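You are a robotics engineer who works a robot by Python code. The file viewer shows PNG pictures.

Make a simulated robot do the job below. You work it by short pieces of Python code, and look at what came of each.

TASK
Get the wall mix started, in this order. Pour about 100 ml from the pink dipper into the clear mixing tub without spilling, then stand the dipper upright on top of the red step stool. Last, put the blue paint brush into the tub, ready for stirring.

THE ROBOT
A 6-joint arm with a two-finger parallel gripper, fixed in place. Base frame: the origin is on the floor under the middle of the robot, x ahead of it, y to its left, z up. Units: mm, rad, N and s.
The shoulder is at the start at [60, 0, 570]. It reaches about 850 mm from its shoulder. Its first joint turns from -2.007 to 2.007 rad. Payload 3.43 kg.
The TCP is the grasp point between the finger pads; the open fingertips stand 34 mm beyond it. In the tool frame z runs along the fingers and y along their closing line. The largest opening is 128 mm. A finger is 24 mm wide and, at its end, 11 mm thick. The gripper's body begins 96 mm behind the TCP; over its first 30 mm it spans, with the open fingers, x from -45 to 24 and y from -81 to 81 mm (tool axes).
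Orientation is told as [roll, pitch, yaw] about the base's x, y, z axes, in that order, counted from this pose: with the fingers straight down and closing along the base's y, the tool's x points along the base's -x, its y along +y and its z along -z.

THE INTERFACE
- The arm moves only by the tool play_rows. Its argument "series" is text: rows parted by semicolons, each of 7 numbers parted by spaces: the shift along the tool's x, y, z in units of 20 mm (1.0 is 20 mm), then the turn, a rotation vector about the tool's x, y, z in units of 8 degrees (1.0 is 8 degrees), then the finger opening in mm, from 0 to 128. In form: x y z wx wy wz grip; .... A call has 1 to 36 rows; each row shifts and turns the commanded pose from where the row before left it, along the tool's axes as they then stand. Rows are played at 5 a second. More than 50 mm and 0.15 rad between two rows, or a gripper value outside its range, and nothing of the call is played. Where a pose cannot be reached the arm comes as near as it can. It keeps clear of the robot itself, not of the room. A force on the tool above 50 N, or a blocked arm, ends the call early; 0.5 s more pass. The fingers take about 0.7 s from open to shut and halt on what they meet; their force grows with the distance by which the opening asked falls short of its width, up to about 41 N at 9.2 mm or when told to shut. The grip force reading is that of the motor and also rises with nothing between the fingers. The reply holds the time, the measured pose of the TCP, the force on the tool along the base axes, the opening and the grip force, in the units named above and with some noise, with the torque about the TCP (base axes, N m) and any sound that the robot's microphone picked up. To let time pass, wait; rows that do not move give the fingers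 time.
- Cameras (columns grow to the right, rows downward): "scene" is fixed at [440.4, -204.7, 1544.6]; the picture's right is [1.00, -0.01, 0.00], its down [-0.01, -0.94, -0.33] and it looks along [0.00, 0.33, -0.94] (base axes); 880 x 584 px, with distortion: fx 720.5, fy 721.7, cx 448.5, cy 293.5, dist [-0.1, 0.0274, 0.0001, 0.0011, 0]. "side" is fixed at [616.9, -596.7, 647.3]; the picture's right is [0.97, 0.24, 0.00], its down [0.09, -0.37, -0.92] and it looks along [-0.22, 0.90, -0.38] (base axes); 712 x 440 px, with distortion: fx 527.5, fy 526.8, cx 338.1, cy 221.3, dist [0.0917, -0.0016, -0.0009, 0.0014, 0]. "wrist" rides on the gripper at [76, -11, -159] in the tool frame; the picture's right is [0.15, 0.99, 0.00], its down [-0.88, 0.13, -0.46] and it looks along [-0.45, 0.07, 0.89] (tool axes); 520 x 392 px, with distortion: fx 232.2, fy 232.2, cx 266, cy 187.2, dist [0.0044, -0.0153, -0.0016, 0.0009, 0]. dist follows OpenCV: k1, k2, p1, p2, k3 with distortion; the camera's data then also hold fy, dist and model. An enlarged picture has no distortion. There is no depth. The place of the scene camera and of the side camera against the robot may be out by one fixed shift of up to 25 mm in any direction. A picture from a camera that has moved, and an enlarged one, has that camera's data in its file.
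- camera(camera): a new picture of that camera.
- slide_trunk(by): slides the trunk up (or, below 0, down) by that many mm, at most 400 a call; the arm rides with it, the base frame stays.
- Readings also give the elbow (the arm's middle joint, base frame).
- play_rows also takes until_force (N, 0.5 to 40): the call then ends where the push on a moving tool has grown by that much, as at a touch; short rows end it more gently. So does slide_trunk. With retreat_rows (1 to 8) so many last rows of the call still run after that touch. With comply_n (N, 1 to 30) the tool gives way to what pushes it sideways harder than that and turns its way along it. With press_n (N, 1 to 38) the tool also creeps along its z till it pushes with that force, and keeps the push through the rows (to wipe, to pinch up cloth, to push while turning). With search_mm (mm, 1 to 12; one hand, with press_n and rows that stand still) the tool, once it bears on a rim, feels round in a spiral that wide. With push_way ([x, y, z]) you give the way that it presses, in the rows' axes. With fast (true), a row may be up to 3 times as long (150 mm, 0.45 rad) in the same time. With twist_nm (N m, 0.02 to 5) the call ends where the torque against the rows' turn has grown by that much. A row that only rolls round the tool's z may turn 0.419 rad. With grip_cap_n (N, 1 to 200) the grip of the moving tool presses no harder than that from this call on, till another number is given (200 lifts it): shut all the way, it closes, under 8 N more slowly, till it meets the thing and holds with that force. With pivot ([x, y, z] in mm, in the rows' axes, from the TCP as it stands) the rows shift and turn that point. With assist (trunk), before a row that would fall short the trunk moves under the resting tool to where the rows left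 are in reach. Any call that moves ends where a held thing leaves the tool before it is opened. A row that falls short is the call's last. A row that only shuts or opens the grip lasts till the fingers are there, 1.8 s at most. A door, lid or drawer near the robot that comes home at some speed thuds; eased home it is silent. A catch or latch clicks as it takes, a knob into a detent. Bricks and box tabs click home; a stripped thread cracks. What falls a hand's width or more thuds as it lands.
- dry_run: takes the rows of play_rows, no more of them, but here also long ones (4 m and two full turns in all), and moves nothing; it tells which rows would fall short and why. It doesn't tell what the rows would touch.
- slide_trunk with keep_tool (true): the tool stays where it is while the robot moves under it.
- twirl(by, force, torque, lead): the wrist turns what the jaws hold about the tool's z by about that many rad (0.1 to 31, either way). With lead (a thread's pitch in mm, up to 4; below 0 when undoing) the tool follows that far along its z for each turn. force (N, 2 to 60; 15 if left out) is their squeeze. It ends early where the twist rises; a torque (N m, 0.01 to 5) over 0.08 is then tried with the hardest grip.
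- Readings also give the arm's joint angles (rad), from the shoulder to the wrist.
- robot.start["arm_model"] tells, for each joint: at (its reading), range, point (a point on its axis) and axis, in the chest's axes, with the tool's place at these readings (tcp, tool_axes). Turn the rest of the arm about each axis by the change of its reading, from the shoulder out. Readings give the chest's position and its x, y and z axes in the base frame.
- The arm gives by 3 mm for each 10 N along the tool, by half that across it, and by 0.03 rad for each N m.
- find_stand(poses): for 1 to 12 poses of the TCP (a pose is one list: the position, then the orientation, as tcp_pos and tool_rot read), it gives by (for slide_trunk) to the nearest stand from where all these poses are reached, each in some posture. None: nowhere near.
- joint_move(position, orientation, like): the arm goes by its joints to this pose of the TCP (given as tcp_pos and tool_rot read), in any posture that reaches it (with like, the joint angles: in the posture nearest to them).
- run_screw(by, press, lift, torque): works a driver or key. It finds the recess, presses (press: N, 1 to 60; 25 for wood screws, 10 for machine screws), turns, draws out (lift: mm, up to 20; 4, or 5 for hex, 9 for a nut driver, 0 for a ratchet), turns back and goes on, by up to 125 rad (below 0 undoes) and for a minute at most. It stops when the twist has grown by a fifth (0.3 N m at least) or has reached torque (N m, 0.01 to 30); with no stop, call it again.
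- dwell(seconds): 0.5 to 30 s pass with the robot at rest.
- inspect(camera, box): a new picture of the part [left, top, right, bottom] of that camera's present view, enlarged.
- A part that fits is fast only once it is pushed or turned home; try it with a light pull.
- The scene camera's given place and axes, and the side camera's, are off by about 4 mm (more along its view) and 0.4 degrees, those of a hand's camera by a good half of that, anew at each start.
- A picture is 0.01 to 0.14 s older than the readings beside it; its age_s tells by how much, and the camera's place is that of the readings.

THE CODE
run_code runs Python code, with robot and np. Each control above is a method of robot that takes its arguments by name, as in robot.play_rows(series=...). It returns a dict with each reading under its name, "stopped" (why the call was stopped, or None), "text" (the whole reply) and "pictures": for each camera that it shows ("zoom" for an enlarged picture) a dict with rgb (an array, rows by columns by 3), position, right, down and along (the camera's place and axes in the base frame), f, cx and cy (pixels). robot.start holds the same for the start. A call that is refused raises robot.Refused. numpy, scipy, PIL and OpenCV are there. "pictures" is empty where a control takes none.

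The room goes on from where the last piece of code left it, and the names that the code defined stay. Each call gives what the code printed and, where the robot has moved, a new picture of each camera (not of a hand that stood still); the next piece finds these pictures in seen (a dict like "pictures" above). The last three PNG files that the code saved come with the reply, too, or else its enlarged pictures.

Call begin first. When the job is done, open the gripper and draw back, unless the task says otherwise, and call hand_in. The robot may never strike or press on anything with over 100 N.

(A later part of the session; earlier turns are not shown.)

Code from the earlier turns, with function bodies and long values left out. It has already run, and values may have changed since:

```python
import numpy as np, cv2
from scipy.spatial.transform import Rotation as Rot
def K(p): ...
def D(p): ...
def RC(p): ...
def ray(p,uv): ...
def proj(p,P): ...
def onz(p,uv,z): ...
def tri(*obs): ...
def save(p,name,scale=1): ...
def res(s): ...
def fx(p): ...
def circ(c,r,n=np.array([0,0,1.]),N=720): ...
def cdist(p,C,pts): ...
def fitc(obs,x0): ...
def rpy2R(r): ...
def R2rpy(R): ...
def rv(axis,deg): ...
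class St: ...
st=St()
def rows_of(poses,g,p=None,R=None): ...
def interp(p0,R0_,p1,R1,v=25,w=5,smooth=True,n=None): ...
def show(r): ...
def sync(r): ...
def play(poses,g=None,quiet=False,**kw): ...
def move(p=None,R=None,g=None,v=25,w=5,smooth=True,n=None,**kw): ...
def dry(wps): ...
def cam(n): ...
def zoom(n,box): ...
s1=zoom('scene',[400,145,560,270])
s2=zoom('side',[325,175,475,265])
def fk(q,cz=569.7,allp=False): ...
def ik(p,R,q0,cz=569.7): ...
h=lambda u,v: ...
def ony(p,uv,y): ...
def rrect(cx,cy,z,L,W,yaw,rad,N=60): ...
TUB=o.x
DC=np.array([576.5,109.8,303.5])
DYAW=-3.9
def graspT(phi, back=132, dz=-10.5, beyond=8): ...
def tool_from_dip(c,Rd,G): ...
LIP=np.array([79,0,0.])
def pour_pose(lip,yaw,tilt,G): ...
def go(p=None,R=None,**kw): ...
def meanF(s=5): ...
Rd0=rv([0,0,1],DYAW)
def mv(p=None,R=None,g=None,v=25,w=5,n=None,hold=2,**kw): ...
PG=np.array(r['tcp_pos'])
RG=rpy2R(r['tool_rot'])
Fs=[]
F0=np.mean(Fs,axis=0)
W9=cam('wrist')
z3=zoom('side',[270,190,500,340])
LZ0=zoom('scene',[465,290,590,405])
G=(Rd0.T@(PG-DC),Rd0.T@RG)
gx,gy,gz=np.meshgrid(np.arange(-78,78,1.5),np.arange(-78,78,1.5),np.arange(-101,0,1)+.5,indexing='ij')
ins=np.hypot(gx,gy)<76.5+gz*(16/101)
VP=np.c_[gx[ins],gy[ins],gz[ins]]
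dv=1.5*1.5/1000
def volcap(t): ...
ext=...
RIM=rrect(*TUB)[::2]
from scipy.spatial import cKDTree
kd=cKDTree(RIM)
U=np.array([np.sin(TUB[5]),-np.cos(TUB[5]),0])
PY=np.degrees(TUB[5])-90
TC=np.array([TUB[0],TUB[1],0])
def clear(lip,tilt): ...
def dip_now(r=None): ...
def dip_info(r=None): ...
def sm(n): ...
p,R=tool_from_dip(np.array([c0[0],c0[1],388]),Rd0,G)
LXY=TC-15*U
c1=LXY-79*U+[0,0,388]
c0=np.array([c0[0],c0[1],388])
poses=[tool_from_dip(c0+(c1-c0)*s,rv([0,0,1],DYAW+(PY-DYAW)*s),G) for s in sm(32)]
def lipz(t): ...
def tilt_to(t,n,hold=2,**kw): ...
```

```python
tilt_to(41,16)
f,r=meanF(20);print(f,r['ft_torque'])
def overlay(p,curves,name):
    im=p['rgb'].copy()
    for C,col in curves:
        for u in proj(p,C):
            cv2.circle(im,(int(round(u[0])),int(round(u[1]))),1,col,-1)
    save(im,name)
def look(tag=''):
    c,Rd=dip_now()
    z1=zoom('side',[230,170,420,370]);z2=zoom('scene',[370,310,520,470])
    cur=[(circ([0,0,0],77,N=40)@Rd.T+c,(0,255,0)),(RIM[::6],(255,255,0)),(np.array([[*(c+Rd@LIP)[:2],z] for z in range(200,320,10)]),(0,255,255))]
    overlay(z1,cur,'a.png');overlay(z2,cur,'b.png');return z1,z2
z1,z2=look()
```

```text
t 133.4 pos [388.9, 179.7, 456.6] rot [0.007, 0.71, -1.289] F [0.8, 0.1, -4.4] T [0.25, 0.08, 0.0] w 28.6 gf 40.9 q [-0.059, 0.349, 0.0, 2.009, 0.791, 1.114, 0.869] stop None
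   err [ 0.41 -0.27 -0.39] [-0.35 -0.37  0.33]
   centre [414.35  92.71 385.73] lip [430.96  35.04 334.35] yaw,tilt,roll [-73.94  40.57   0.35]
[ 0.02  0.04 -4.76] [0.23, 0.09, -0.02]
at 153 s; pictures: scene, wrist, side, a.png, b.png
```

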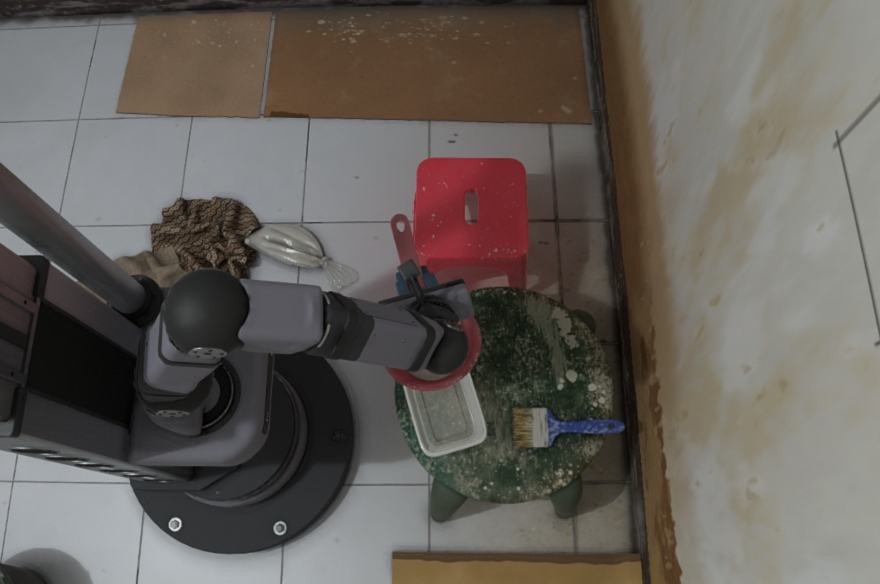

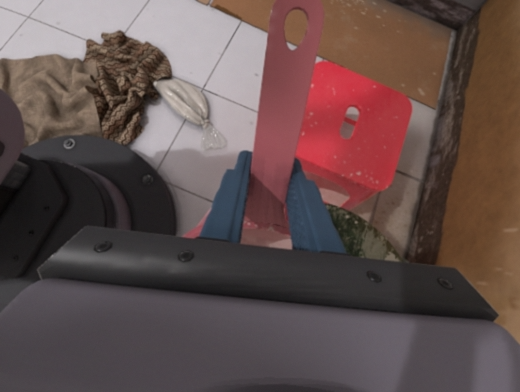

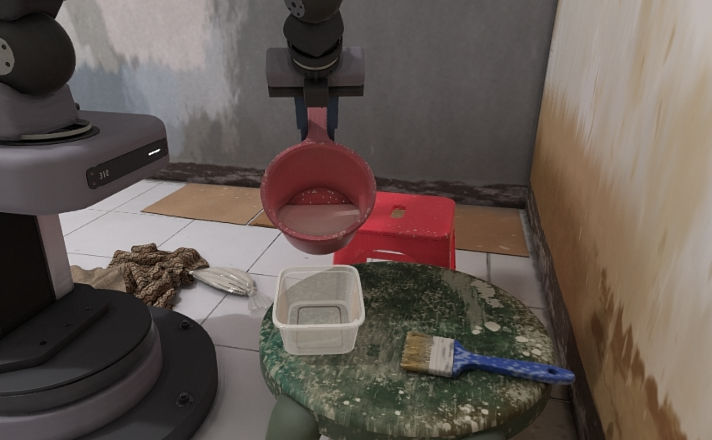

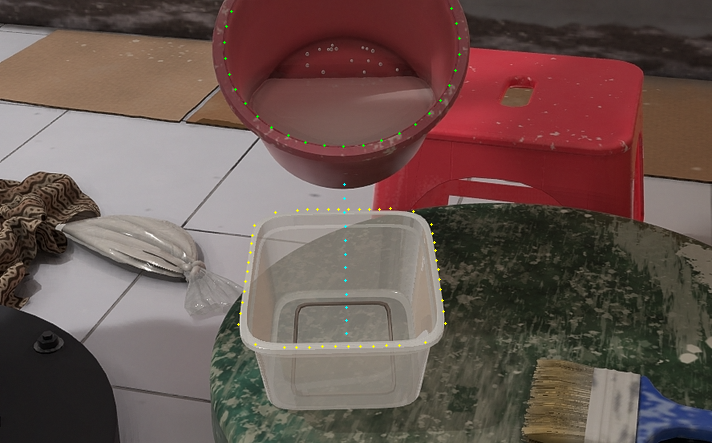

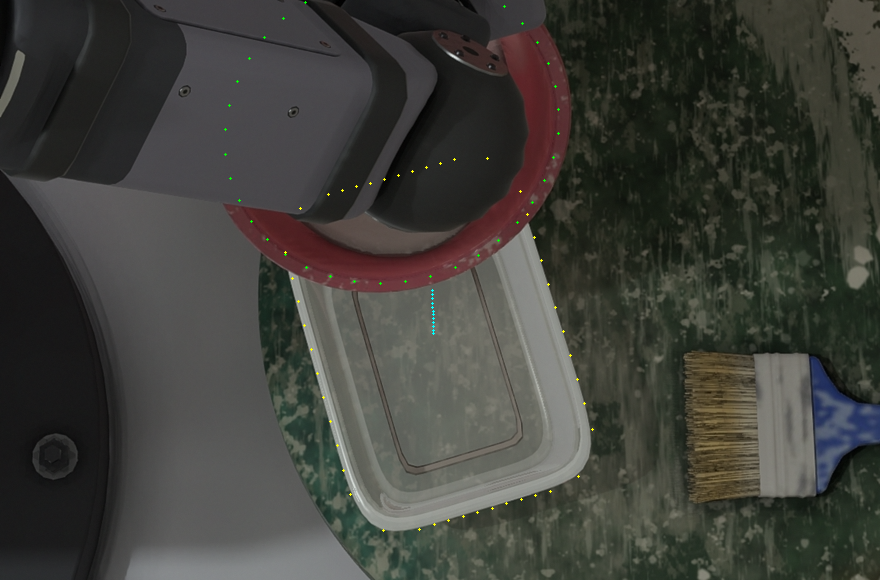

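```python
F0z=-4.73
tilt_to(45,8)
f,r=meanF(2);print(f)
tilt_to(48,10)
p1=zoom('side',[230,170,420,370])
f,r=meanF(3);print(f)
f,r=meanF(8);print(f,'poured g',(f[2]-F0z)/9.81e-3)
p2=zoom('side',[230,170,420,370]);p3=zoom('scene',[370,310,520,470])
```

```text
t 155.5 pos [390.1, 173.0, 457.9] rot [0.007, 0.782, -1.29] F [-0.3, -0.1, -5.3] T [0.25, 0.13, 0.01] w 28.6 gf 41.0 q [-0.005, 0.387, 0.0, 1.998, 0.831, 1.173, 0.794] stop None
   err [-0.79  1.68  0.37] [-0.23 -0.32  0.25]
   centre [413.99  91.11 380.69] lip [429.47  37.13 325.13] yaw,tilt,roll [-74.    44.69   0.34]
[ 0.31 -0.08 -4.84]
t 160.0 pos [392.0, 163.8, 460.2] rot [0.009, 0.837, -1.288] F [-0.6, 0.1, -5.4] T [0.17, 0.08, 0.0] w 28.6 gf 41.2 q [0.042, 0.419, 0.0, 1.983, 0.85, 1.225, 0.742] stop None
   err [-0.81 -0.61  1.49] [-0.07 -0.33  0.27]
   centre [414.82  86.16 378.42] lip [429.53  35.22 319.86] yaw,tilt,roll [-73.89  47.84   0.45]
[-0.02  0.09 -4.84]
[ 0.01 -0.07 -4.63] poured g 10.193679918450616
at 171 s; pictures: scene, wrist, side, 070_zoom.png, 073_zoom.png, 074_zoom.png
```

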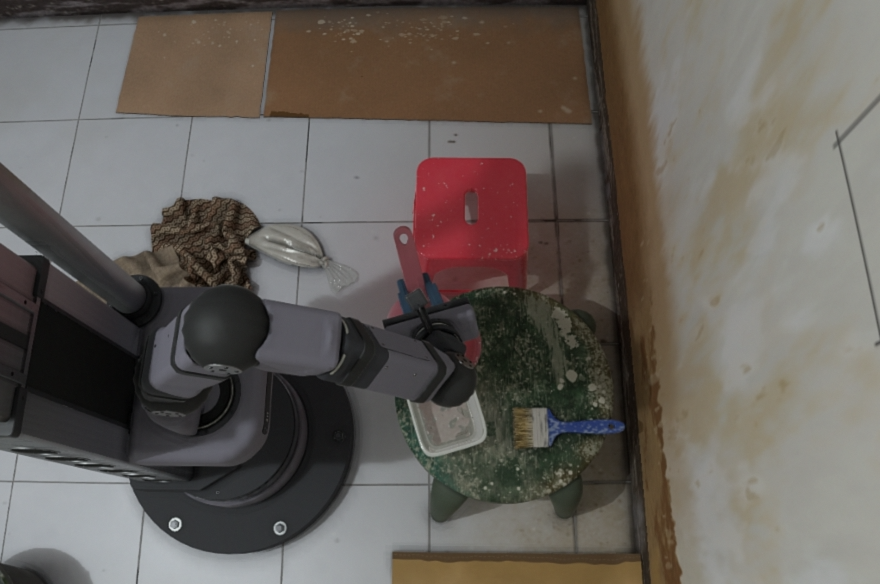

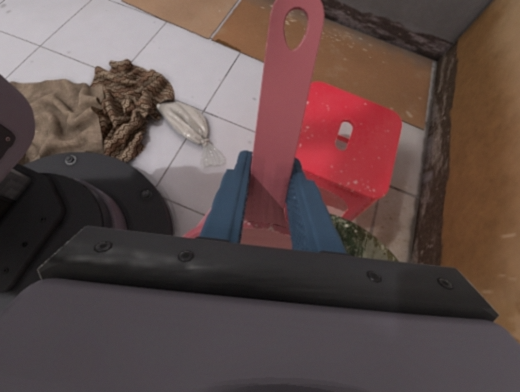

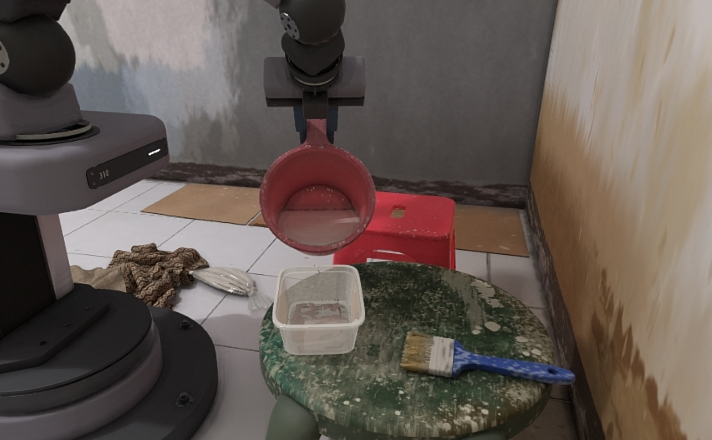

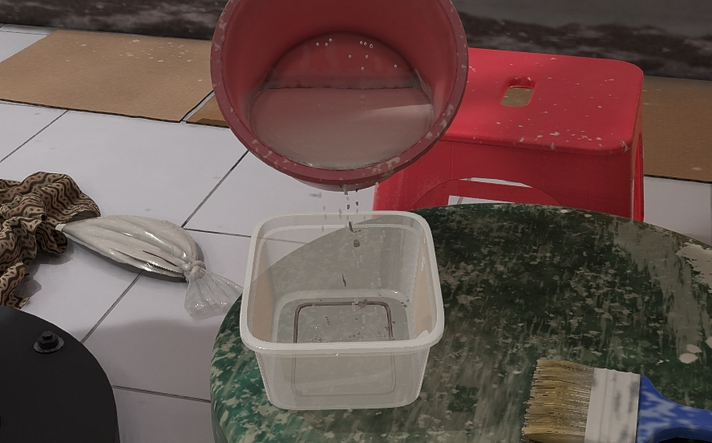

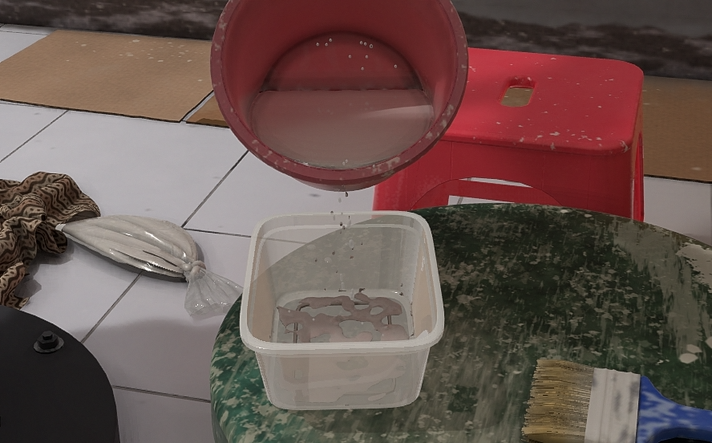

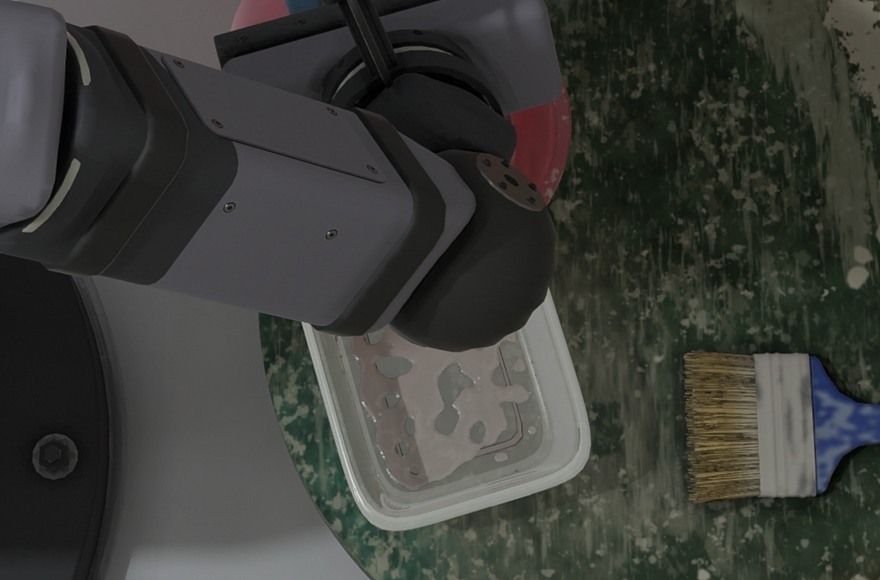

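```python
q1=zoom('side',[280,225,360,300]);q2=zoom('side',[265,255,375,360])
c,Rd=dip_now()
print(proj(q1,[c+Rd@[77,0,0],c+Rd@[84,0,0],c+Rd@[84,0,-7],c+Rd@[62,0,-104]]), c+Rd@[62,0,-104])
save(q1,'a.png');save(q2,'b.png');save(p1['rgb'][130:330,250:450],'c.png',4)
```

```text
[[347.72 118.77]
 [348.15 147.09]
 [348.46 155.48]
 [351.12 179.02]] [405.56 120.52 262.56]
at 174 s; pictures: a.png, b.png, c.png
```

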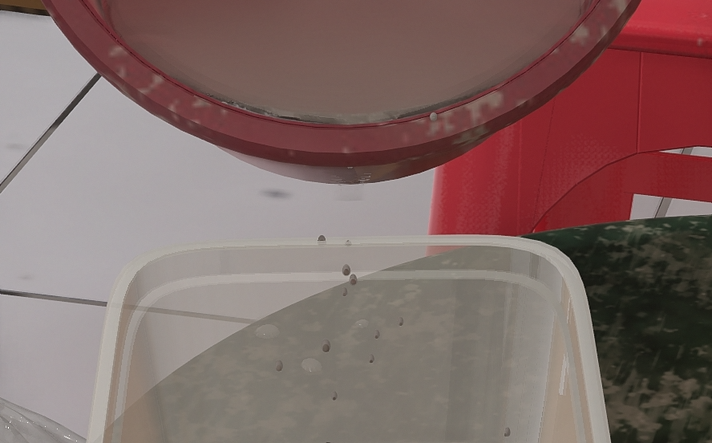

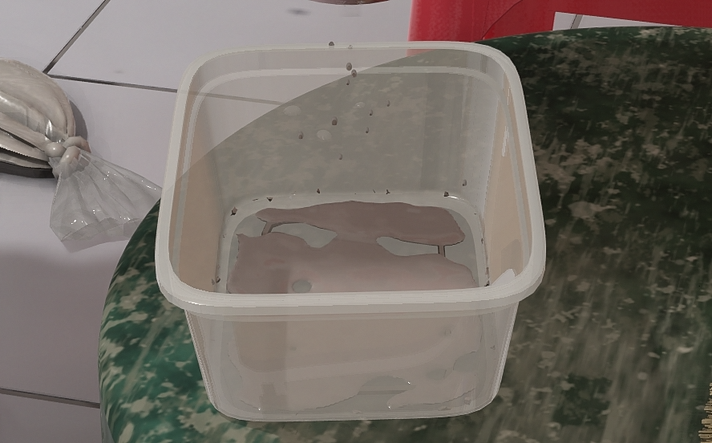

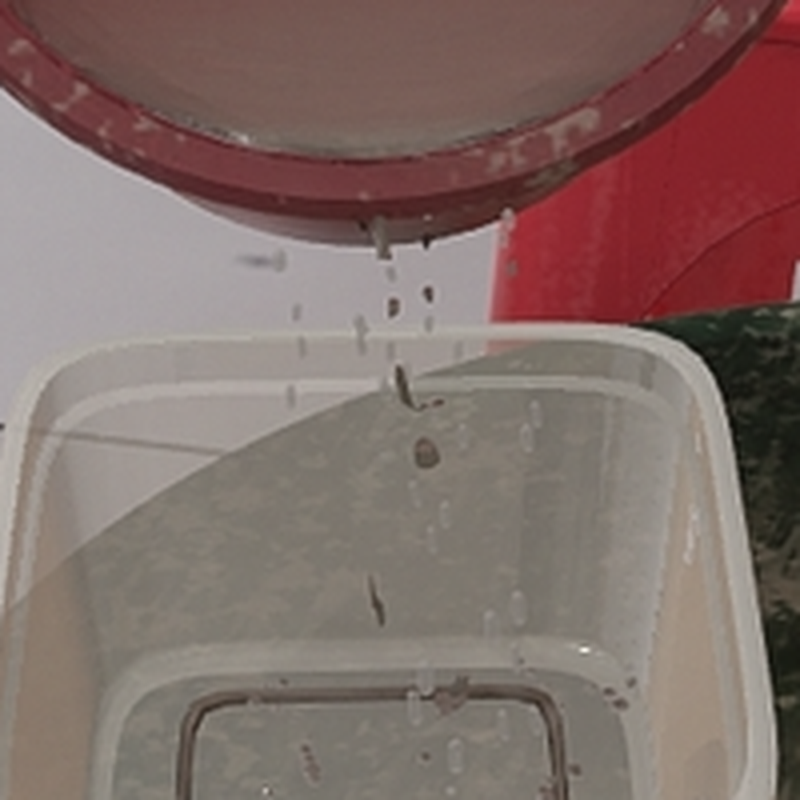

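```python
L0=LXY.copy();L1=LXY+32*U
poses=[pour_pose(L0+(L1-L0)*s+[0,0,lipz(48)],PY,48,G) for s in sm(14)]
play(poses+[poses[-1]]*2);LXY=L1;dip_info()
tilt_to(52,10)
p1=zoom('side',[265,215,385,360])
f,r=meanF(3);print(f)
p2=zoom('side',[265,215,385,360])
f,r=meanF(5);print(f)
f,r=meanF(10);print(f,'poured g',(f[2]-F0z)/9.81e-3)
p3=zoom('side',[265,215,385,360])
```

```text
t 178.0 pos [401.7, 134.6, 458.8] rot [0.007, 0.837, -1.288] F [0.2, 0.2, -4.3] T [0.19, 0.04, 0.02] w 28.6 gf 41.2 q [0.117, 0.449, 0.0, 1.936, 0.803, 1.274, 0.721] stop None
   err [0.33 1.03 0.09] [-0.09 -0.26  0.35]
   centre [424.53  56.96 377.02] lip [439.24   6.02 318.46] yaw,tilt,roll [-73.89  47.84   0.33]
t 180.5 pos [404.8, 124.0, 460.9] rot [0.007, 0.906, -1.287] F [-0.6, 0.2, -3.2] T [0.15, 0.07, -0.01] w 28.6 gf 41.3 q [0.164, 0.497, 0.0, 1.902, 0.822, 1.339, 0.675] stop None
   err [0.72 0.2  0.41] [-0.14 -0.25  0.4 ]
   centre [426.07  51.98 373.74] lip [439.67   5.05 311.66] yaw,tilt,roll [-73.84  51.8    0.32]
[ 0.18  0.01 -3.91]
[ 0.04 -0.13 -3.89]
[-0.04  0.02 -3.83] poured g 91.74311926605509
at 199 s; pictures: scene, wrist, side, 080_zoom.png, 082_zoom.png, 085_zoom.png
```

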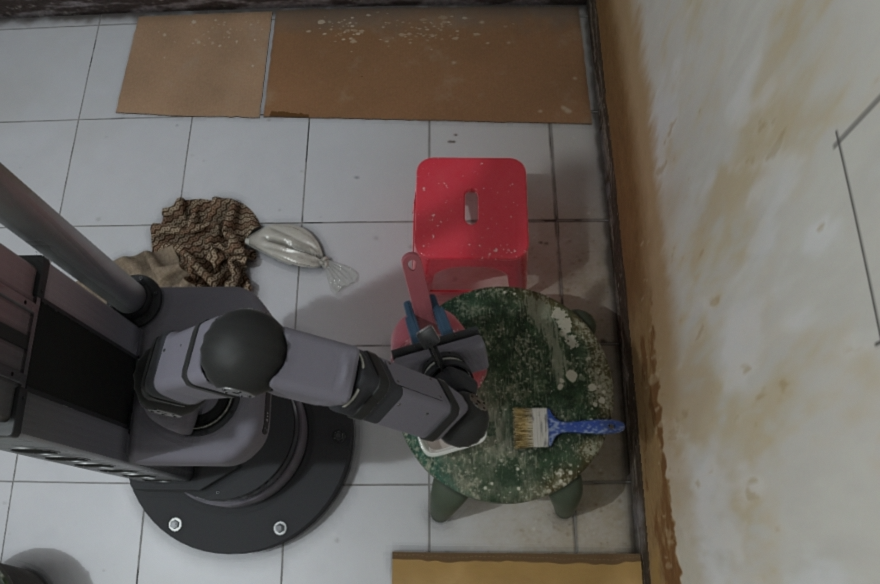

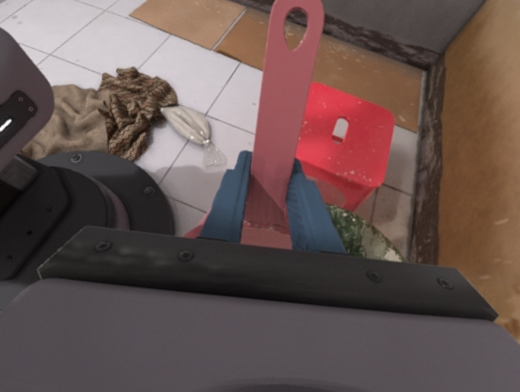

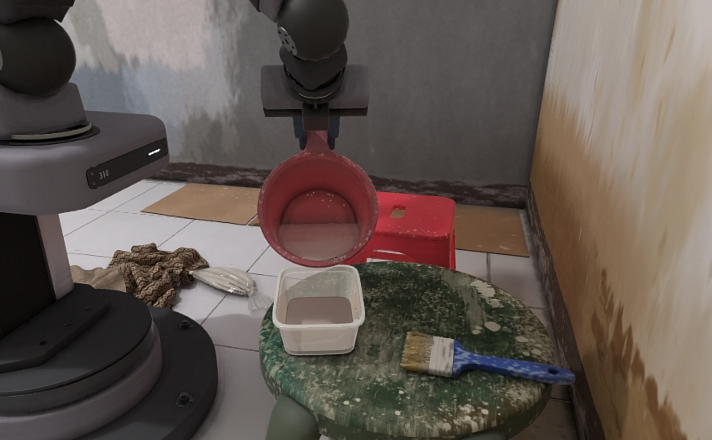

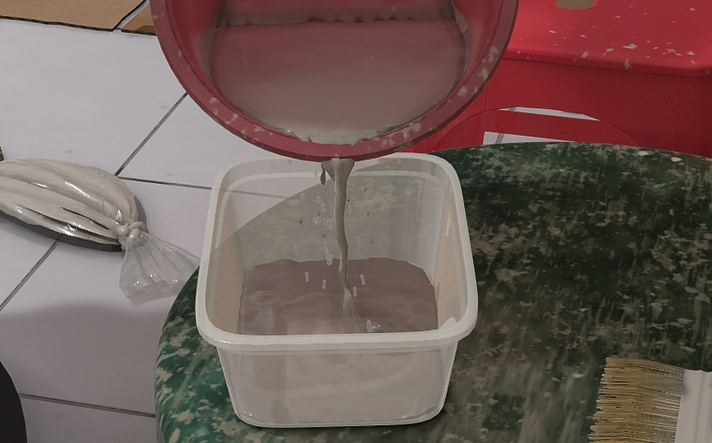

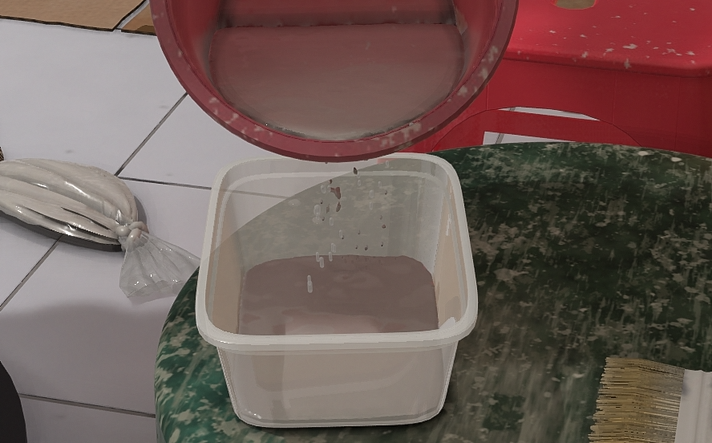

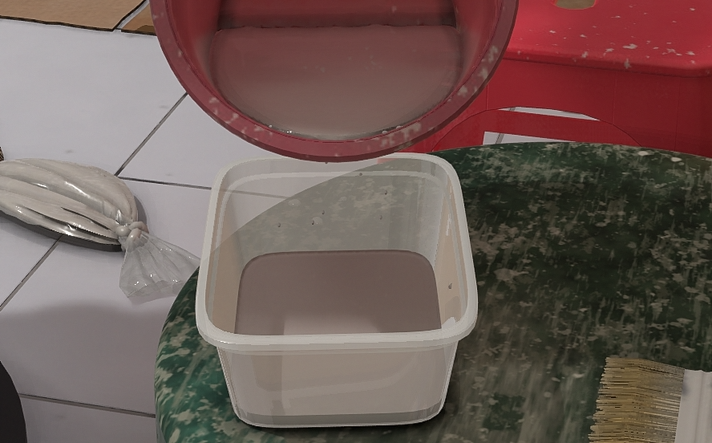

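```python
Fs=[]
for i in range(2):
    f,r=meanF(30);Fs.append(f);print(f,'poured g',(f[2]-F0z)/9.81e-3)
dip_info()
p3=zoom('side',[268,280,372,360]);save(p3,'a.png')
```

```text
[-0.04 -0.06 -3.91] poured g 83.58817533129464
[ 0.05 -0.02 -3.92] poured g 82.56880733944959
   centre [426.03  51.82 373.99] lip [439.66   4.77 312.01] yaw,tilt,roll [-73.84  51.68   0.27]
at 259 s; pictures: scene, wrist, side, a.png
```

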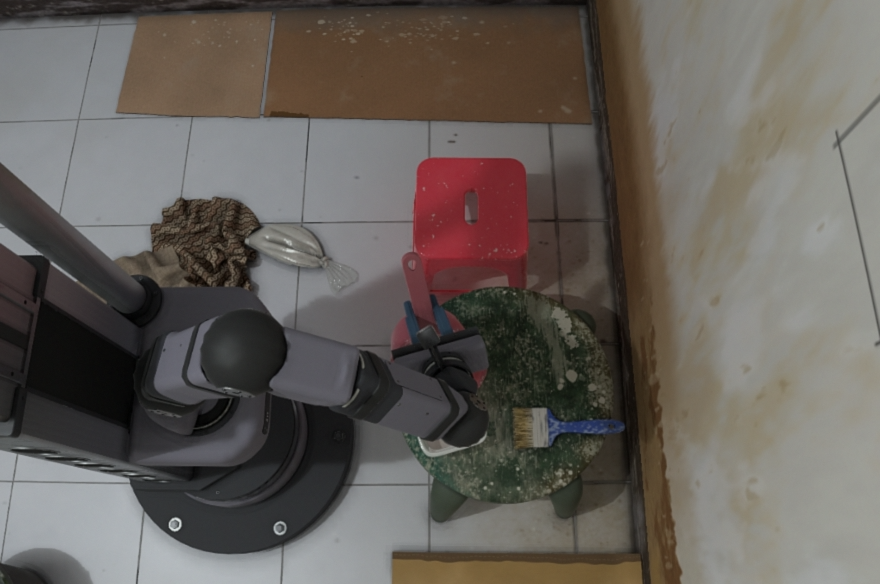

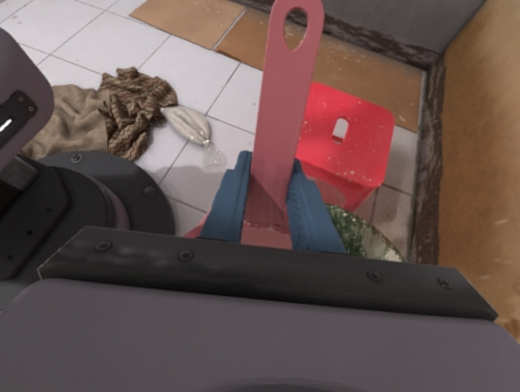

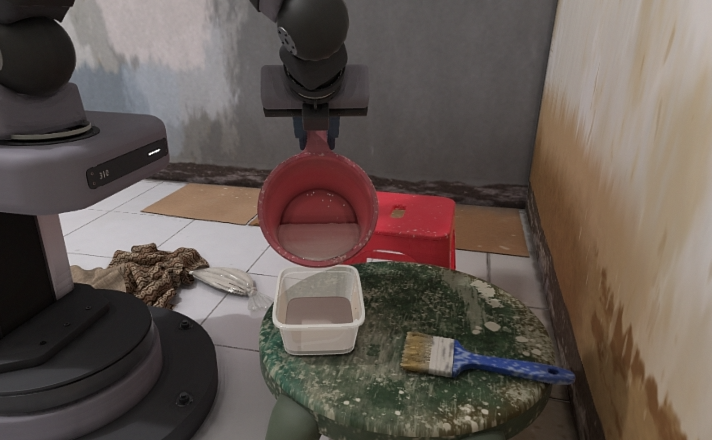

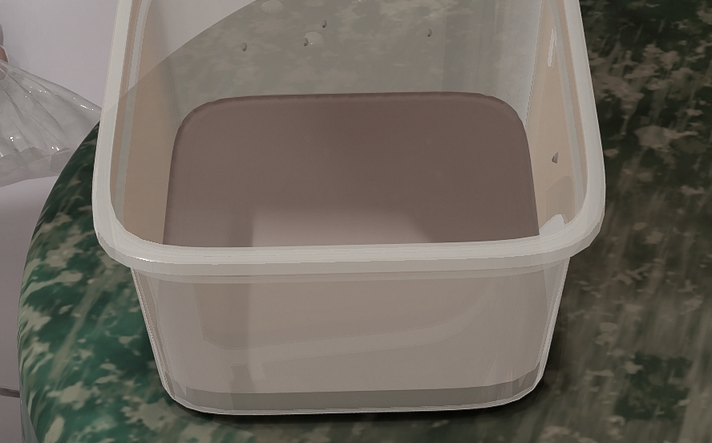

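```python
tilt_to(53.1,4)
f,r=meanF(8);print(f);dip_info()
for i in range(2):
    f,r=meanF(30);print(f,'poured g',(f[2]-F0z)/9.81e-3)
dip_info()
p3=zoom('side',[265,215,385,360])
```

```text
t 260.0 pos [405.7, 120.6, 461.0] rot [0.009, 0.925, -1.287] F [0.1, 0.9, -3.7] T [0.11, 0.03, 0.01] w 28.6 gf 41.0 q [0.18, 0.511, 0.0, 1.892, 0.826, 1.36, 0.66] stop None
   err [ 0.85 -0.41 -0.07] [-0.14 -0.31  0.3 ]
   centre [426.5   50.18 372.43] lip [439.76   4.39 309.43] yaw,tilt,roll [-73.84  52.88   0.43]
[ 0.07  0.09 -3.78]
   centre [426.4   50.58 372.63] lip [439.66   4.79 309.63] yaw,tilt,roll [-73.84  52.88   0.43]
[-0.02 -0.02 -3.65] poured g 110.09174311926611
[-0.01 -0.04 -3.67] poured g 108.053007135576
   centre [426.4   50.58 372.73] lip [439.66   4.79 309.73] yaw,tilt,roll [-73.84  52.88   0.43]
at 328 s; pictures: scene, wrist, side, 095_zoom.png
```

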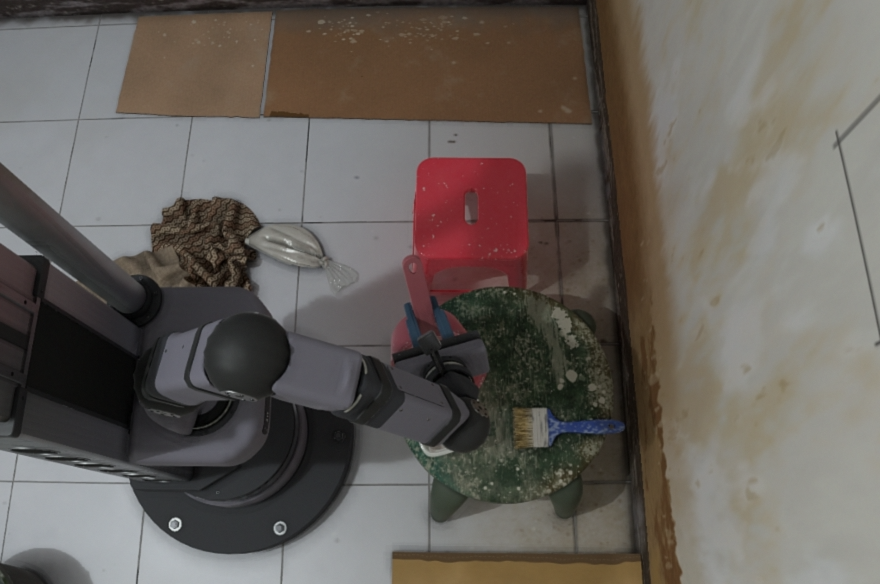

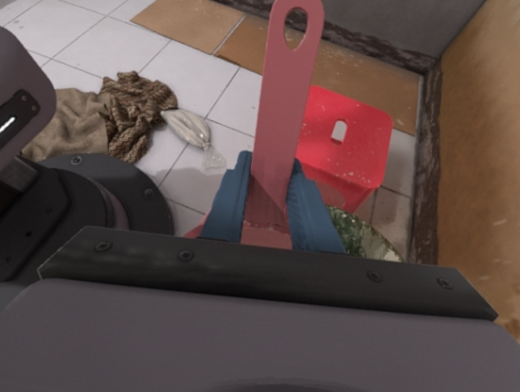

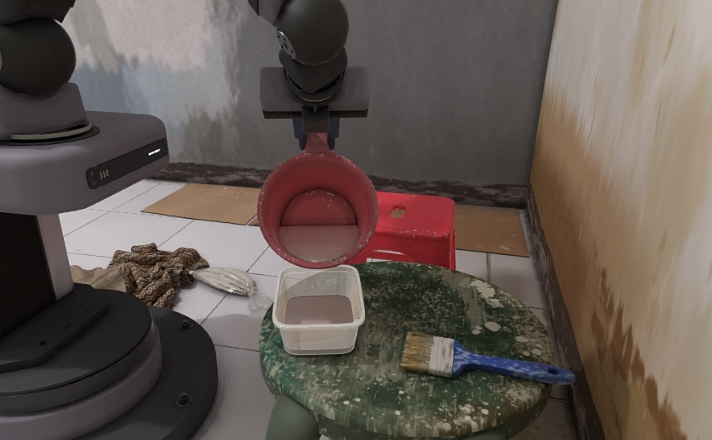

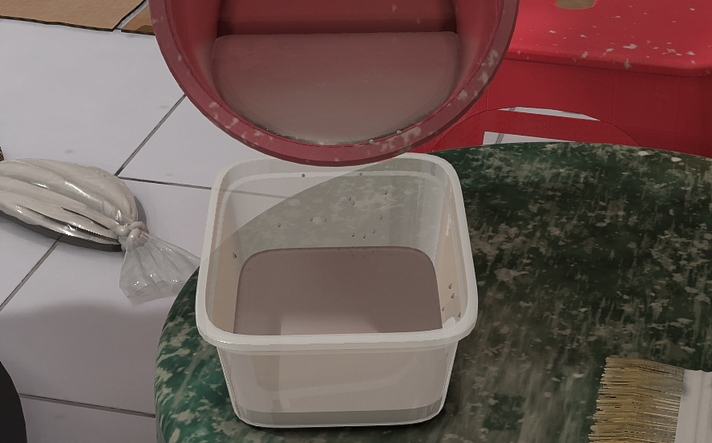

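```python
tilt_to(42,14)
f,r=meanF(3)
tilt_to(0,30)
Fs=[]
for i in range(2):
    f,r=meanF(30);Fs.append(f);print(f,'poured g',(f[2]-F0z)/9.81e-3)
p3=zoom('side',[240,150,420,360])
```

```text
t 331.4 pos [397.3, 147.5, 456.6] rot [0.009, 0.733, -1.287] F [0.6, 0.5, -3.8] T [0.21, 0.04, -0.01] w 28.6 gf 41.3 q [0.038, 0.384, 0.0, 1.974, 0.763, 1.178, 0.805] stop None
   err [-0.33  0.46 -0.58] [-0.02 -0.36  0.36]
   centre [422.45  62.15 383.66] lip [438.84   5.66 330.92] yaw,tilt,roll [-73.82  41.88   0.46]
t 341.0 pos [386.0, 191.7, 381.1] rot [0.004, 0.005, -1.29] F [0.4, 0.4, -4.0] T [0.37, 0.08, -0.01] w 28.6 gf 40.9 q [-0.531, 0.391, 0.0, 2.005, 0.003, 0.744, 1.819] stop None
   err [ 0.78 -0.05 -1.8 ] [ 0.23 -0.17  0.52]
   centre [418.12  81.33 385.86] lip [439.93   5.4  385.62] yaw,tilt,roll [-73.97   0.17   0.23]
[-0.03 -0.05 -3.6 ] poured g 115.18858307849138
[ 0.01  0.01 -3.65] poured g 110.09174311926611
at 401 s; pictures: scene, wrist, side, 102_zoom.png
```

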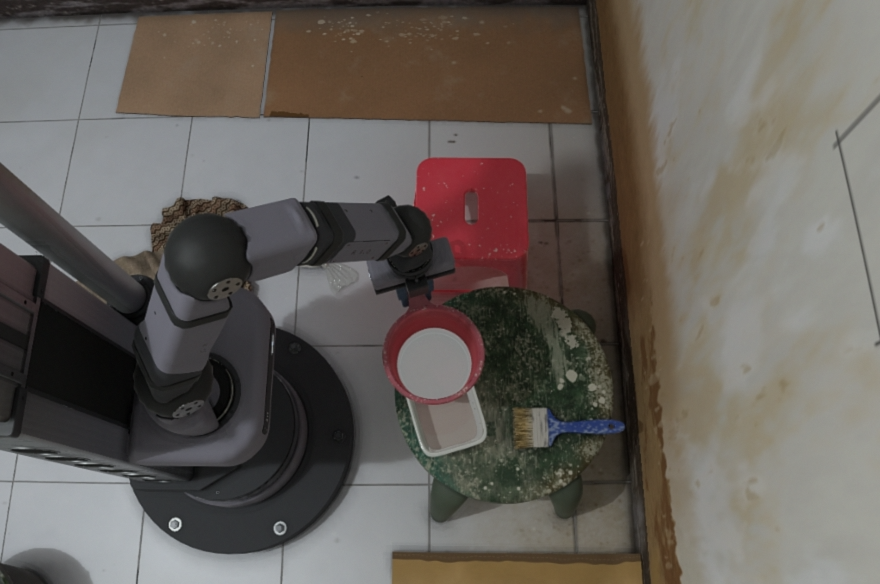

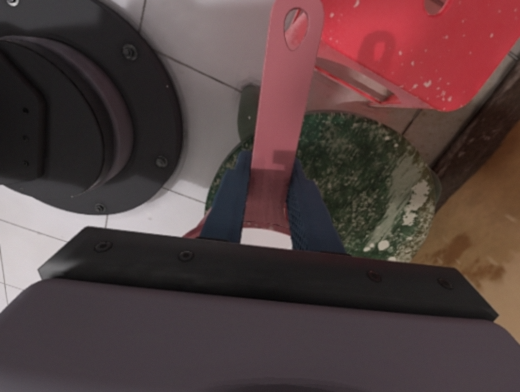

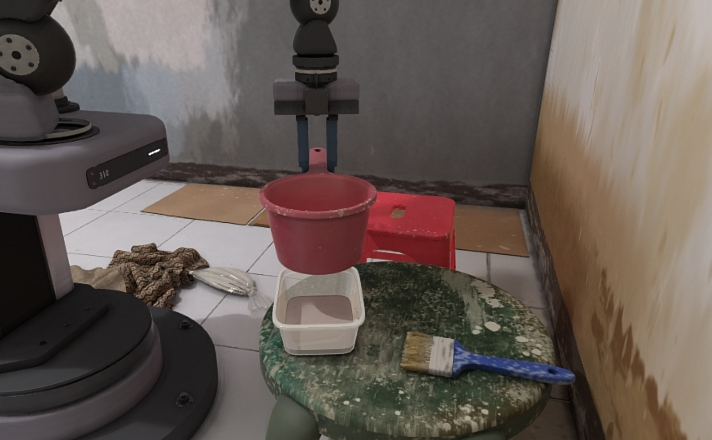

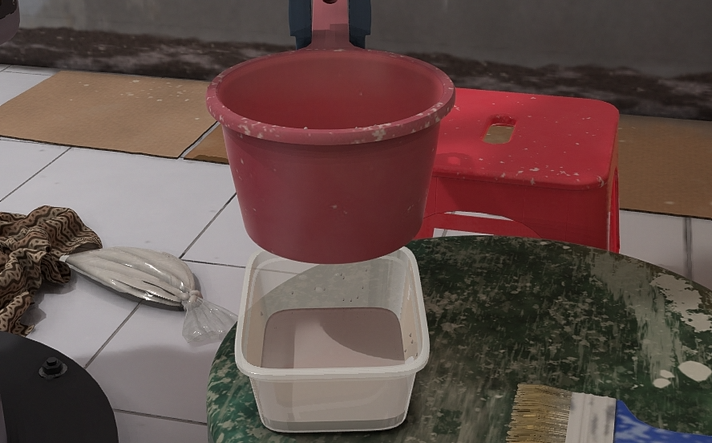

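```python
for u,v in [((222,327),(168,178)),((224,425),(146,216)),((447,88),(425,108)),((278,182),(247,128)),((390,463),(307,246))]:
    print(tri((s1,u),(s2,v)))
SC=cam('scene')
zt=233
print([onz(SC,u,zt) for u in [(415,210),(528,210),(471,158),(471,258)]])
print('slot',onz(s1,(400,205),zt),onz(s1,(400,373),zt))
c0,_=dip_now();c0[2]=388
c1=np.array([491,420,388.]);Y1=0
poses=[tool_from_dip(c0+(c1-c0)*s+np.array([40,0,0])*np.sin(np.pi*s),rv([0,0,1],PY+(Y1-PY)*s),G) for s in sm(34)]
q=np.array(st.last['joint angles'])
for p,R in poses[::4]+poses[-1:]:
    q,e=ik(p,R,q);print(p,q,round(e,1))
r=robot.dry_run(series='; '.join(rows_of(poses,0)));print(r['text'])
```

```text
(array([413.58, 403.92, 231.68]), array([0.95, 0.95]))
(array([414.04, 357.63, 232.09]), array([0.52, 0.52]))
(array([513.24, 519.05, 232.67]), array([1.15, 1.15]))
(array([437.35, 472.97, 232.52]), array([0.19, 0.19]))
(array([484.89, 339.28, 232.97]), array([0.97, 0.97]))
[array([376.81, 414.64, 233.  ]), array([602.18, 413.2 , 233.  ]), array([490.53, 531.79, 233.  ]), array([486.64, 310.81, 233.  ])]
slot [490.3  461.08 233.  ] [488.9  380.82 233.  ]
[386.88 192.54 382.9 ] [-0.53  0.39  0.    1.99  0.    0.75  1.83] 0.0
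[389.69 207.28 382.9 ] [-0.56  0.42  0.    1.95  0.    0.77  1.79] 0.0
[395.71 238.13 382.9 ] [-0.62  0.48  0.    1.85  0.    0.81  1.7 ] 0.0
[401.85 278.13 382.9 ] [-0.68  0.56  0.    1.72  0.    0.87  1.56] 0.0
[402.7  319.86 382.9 ] [-0.75  0.64  0.    1.57  0.    0.93  1.4 ] 0.0
[396.04 357.8  382.9 ] [-0.82  0.71  0.    1.45  0.    0.98  1.23] 0.0
[386.24 388.52 382.9 ] [-0.87  0.76  0.    1.35  0.    1.03  1.08] 0.0
[379.03 409.65 382.9 ] [-0.91  0.8   0.    1.28  0.    1.06  0.97] 0.0
[376.17 419.18 382.9 ] [-0.92  0.82  0.    1.24  0.    1.08  0.92] 0.0
[376.06 419.58 382.9 ] [-0.92  0.82  0.    1.24  0.    1.08  0.92] 0.0
every row is in reach
at 401 s; pictures: scene, wrist, side
```

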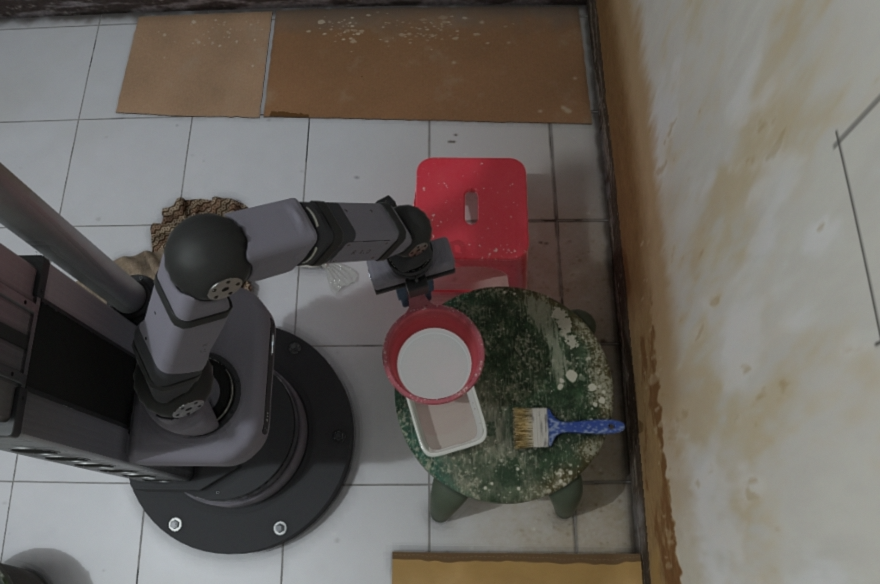

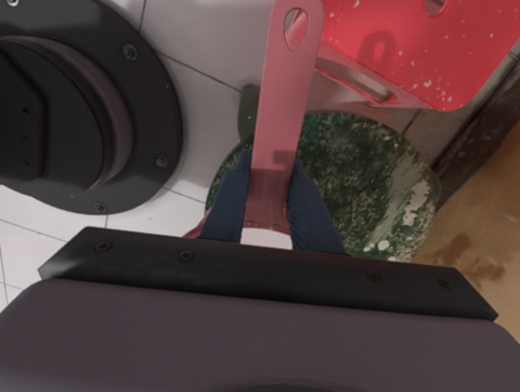

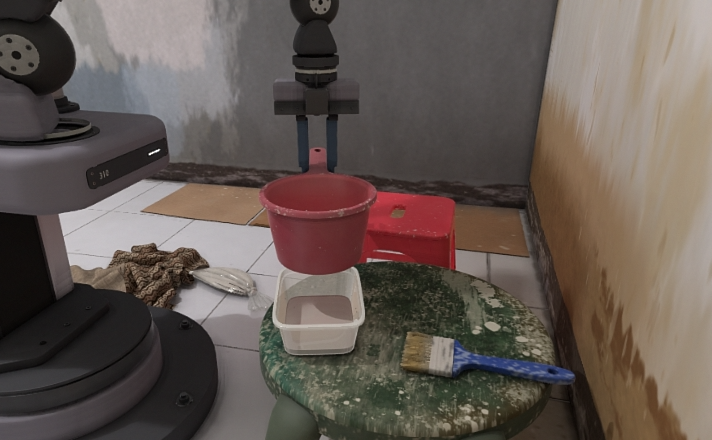

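```python
play(poses+[poses[-1]]*2);dip_info()
p,R=tool_from_dip(np.array([490,421,356.]),rv([0,0,1],0),G)
mv(p,R,n=8);dip_info()
z1=zoom('side',[300,110,490,270]);z2=zoom('scene',[380,130,560,280])
```

```text
t 408.5 pos [371.7, 418.0, 382.0] rot [0.0, -0.004, 0.005] F [-0.4, 0.1, -4.2] T [-0.04, 0.4, -0.01] w 28.6 gf 41.2 q [-0.93, 0.81, 0.0, 1.265, -0.005, 1.061, 0.93] stop None
   err [-4.36 -1.58 -0.9 ] [ 0.   -0.34  0.23]
   centre [486.6  418.87 387.79] lip [565.6  419.18 388.26] yaw,tilt,roll [ 0.23 -0.34  0.  ]
t 411.4 pos [373.1, 420.6, 350.0] rot [-0.001, -0.002, 0.011] F [0.0, 0.6, -4.9] T [0.02, 0.4, -0.04] w 28.6 gf 40.9 q [-0.932, 0.874, 0.0, 1.26, -0.002, 1.005, 0.922] stop None
   err [-1.96  0.02 -0.9 ] [-0.06 -0.23  0.57]
   centre [488.01 422.17 355.56] lip [567.   422.95 355.88] yaw,tilt,roll [ 0.57 -0.23 -0.06]
at 411 s; pictures: scene, wrist, side, 109_zoom.png, 110_zoom.png
```

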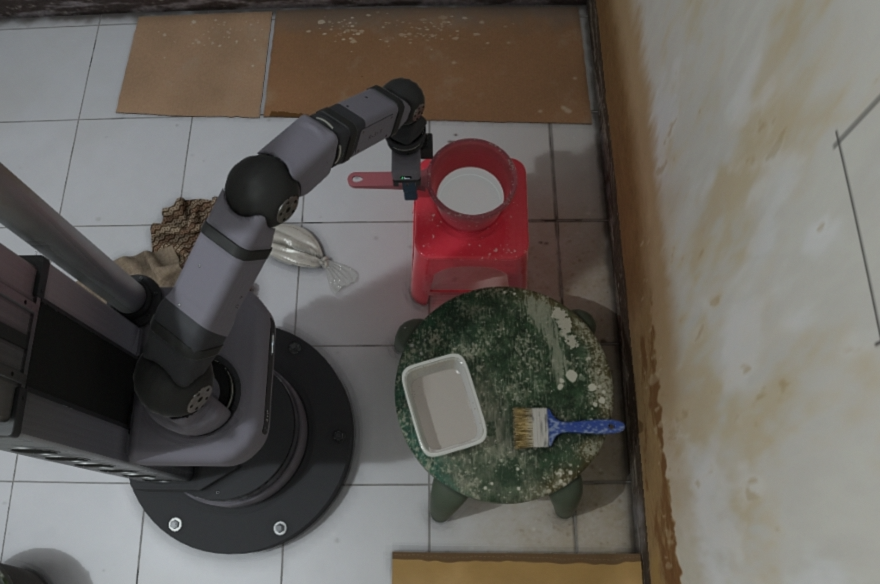

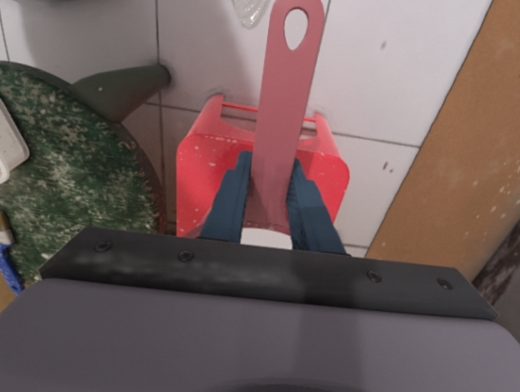

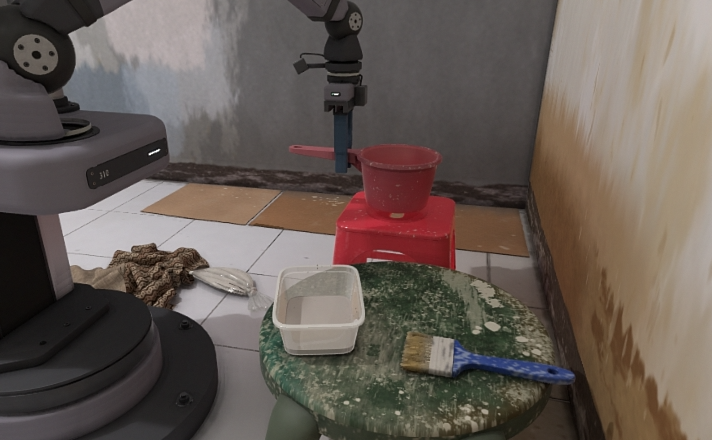

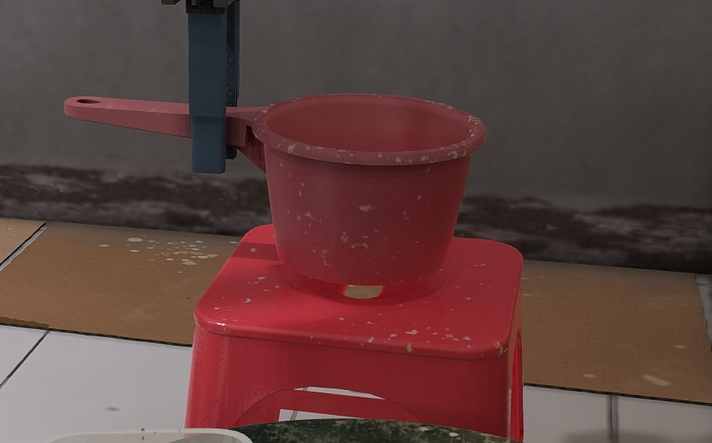

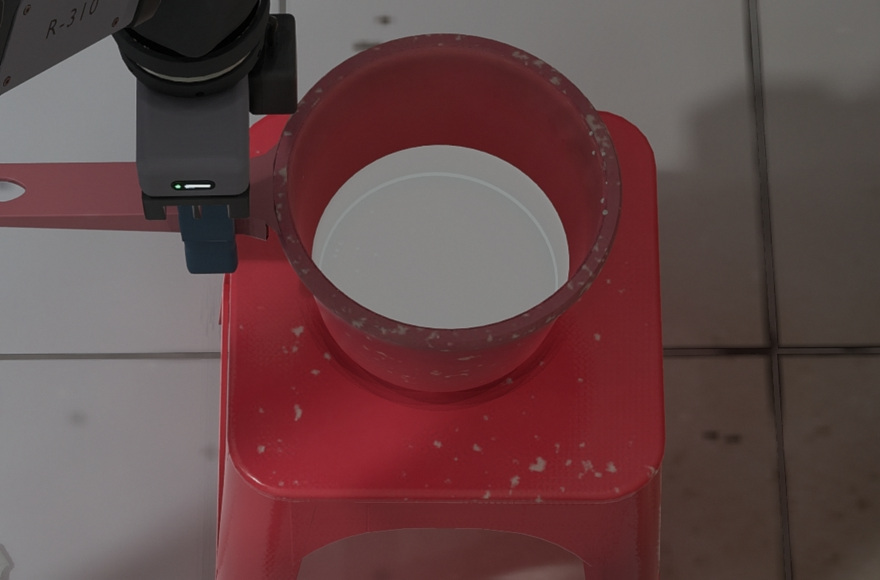

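```python
mv(st.p+[1.5,-1,-8],n=5)
for i in range(16):
    mv(st.p+[0,0,-1.2],n=1,hold=1,quiet=True)
    f,r=meanF(1);c,_=dip_now();print(c,f,r['ft_torque'])
    if f[2]>-0.9:break
```

```text
t 412.8 pos [375.2, 419.2, 341.8] rot [0.0, -0.002, 0.011] F [-0.2, -1.0, -3.1] T [0.0, 0.4, -0.01] w 28.6 gf 40.6 q [-0.927, 0.887, 0.0, 1.267, -0.003, 0.986, 0.916] stop None
   err [-1.36 -0.38 -1.1 ] [ 0.   -0.23  0.57]
[489.41 421.26 346.76] [-0.27  0.05 -3.83] [0.01, 0.37, 0.02]
[489.11 420.46 346.66] [-0.06  0.12 -3.82] [0.01, 0.4, -0.02]
[489.51 420.36 346.26] [ 0.06  0.04 -3.69] [-0.01, 0.39, 0.0]
[488.51 421.06 341.96] [ 0.16 -0.11 -3.92] [-0.04, 0.4, 0.01]
[488.91 420.86 340.96] [-0.17  0.17 -3.85] [-0.04, 0.4, 0.0]
[488.37 421.   340.15] [-0.03 -0.08 -2.89] [0.05, 0.25, 0.01]
[488.86 421.6  340.56] [-0.04 -0.13 -1.85] [-0.03, 0.11, 0.0]
[488.62 421.26 340.75] [-0.21 -0.06 -1.46] [-0.03, 0.02, 0.01]
[489.7  420.05 340.61] [ 1.   -0.28 -0.18] [0.02, -0.29, -0.04]
at 427 s; pictures: scene, wrist, side
```

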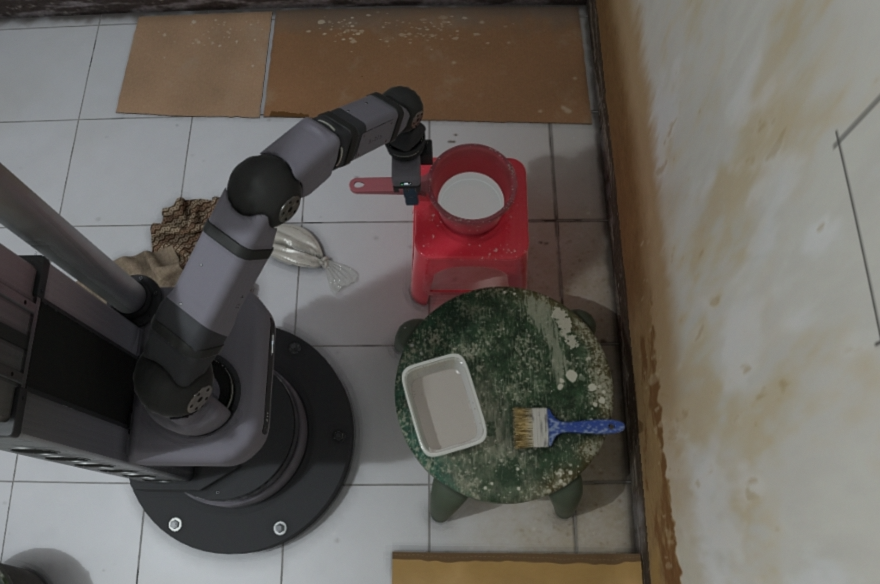

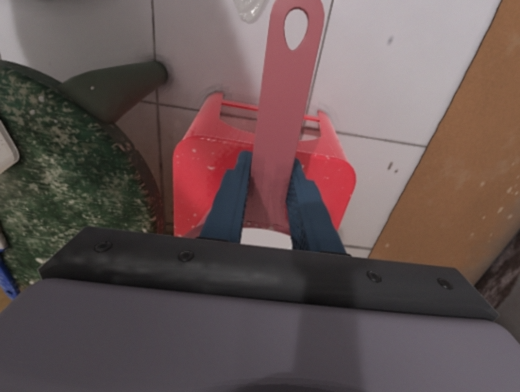

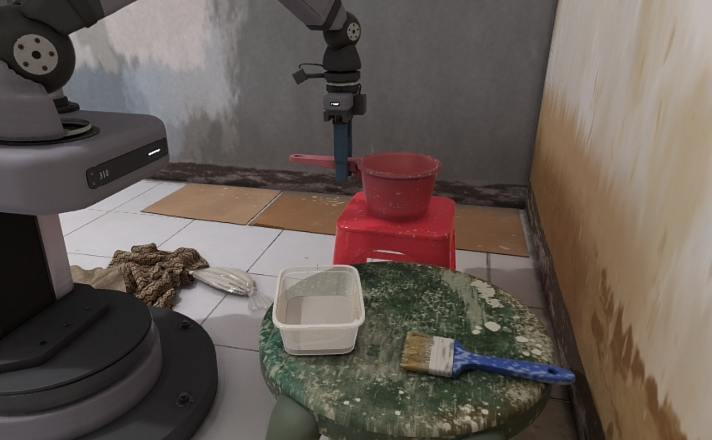

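```python
play([(st.p,st.R)]*9,g=[20,24,27,30,34,42,52,64,64])
mv(st.p+[0,0,90],n=10)
z1=zoom('side',[280,110,490,270]);z2=zoom('scene',[380,280,640,480])
```

```text
t 429.9 pos [375.7, 418.2, 329.7] rot [-0.001, 0.002, 0.01] F [-0.1, 0.0, 0.5] T [-0.01, 0.02, -0.03] w 64.0 gf 0.1 q [-0.927, 0.909, 0.0, 1.265, 0.002, 0.967, 0.916] stop None
   err [-0.86 -1.38 -2.4 ] [-0.06 -0.    0.51]
t 432.4 pos [377.2, 419.0, 420.6] rot [-0.001, 0.002, 0.01] F [-0.2, 1.0, 0.3] T [-0.01, 0.01, -0.02] w 64.0 gf 0.1 q [-0.925, 0.775, 0.0, 1.196, 0.0, 1.171, 0.915] stop None
   err [ 0.64 -0.58 -1.5 ] [-0.06 -0.    0.51]
at 432 s; pictures: scene, wrist, side, 134_zoom.png, 135_zoom.png
```

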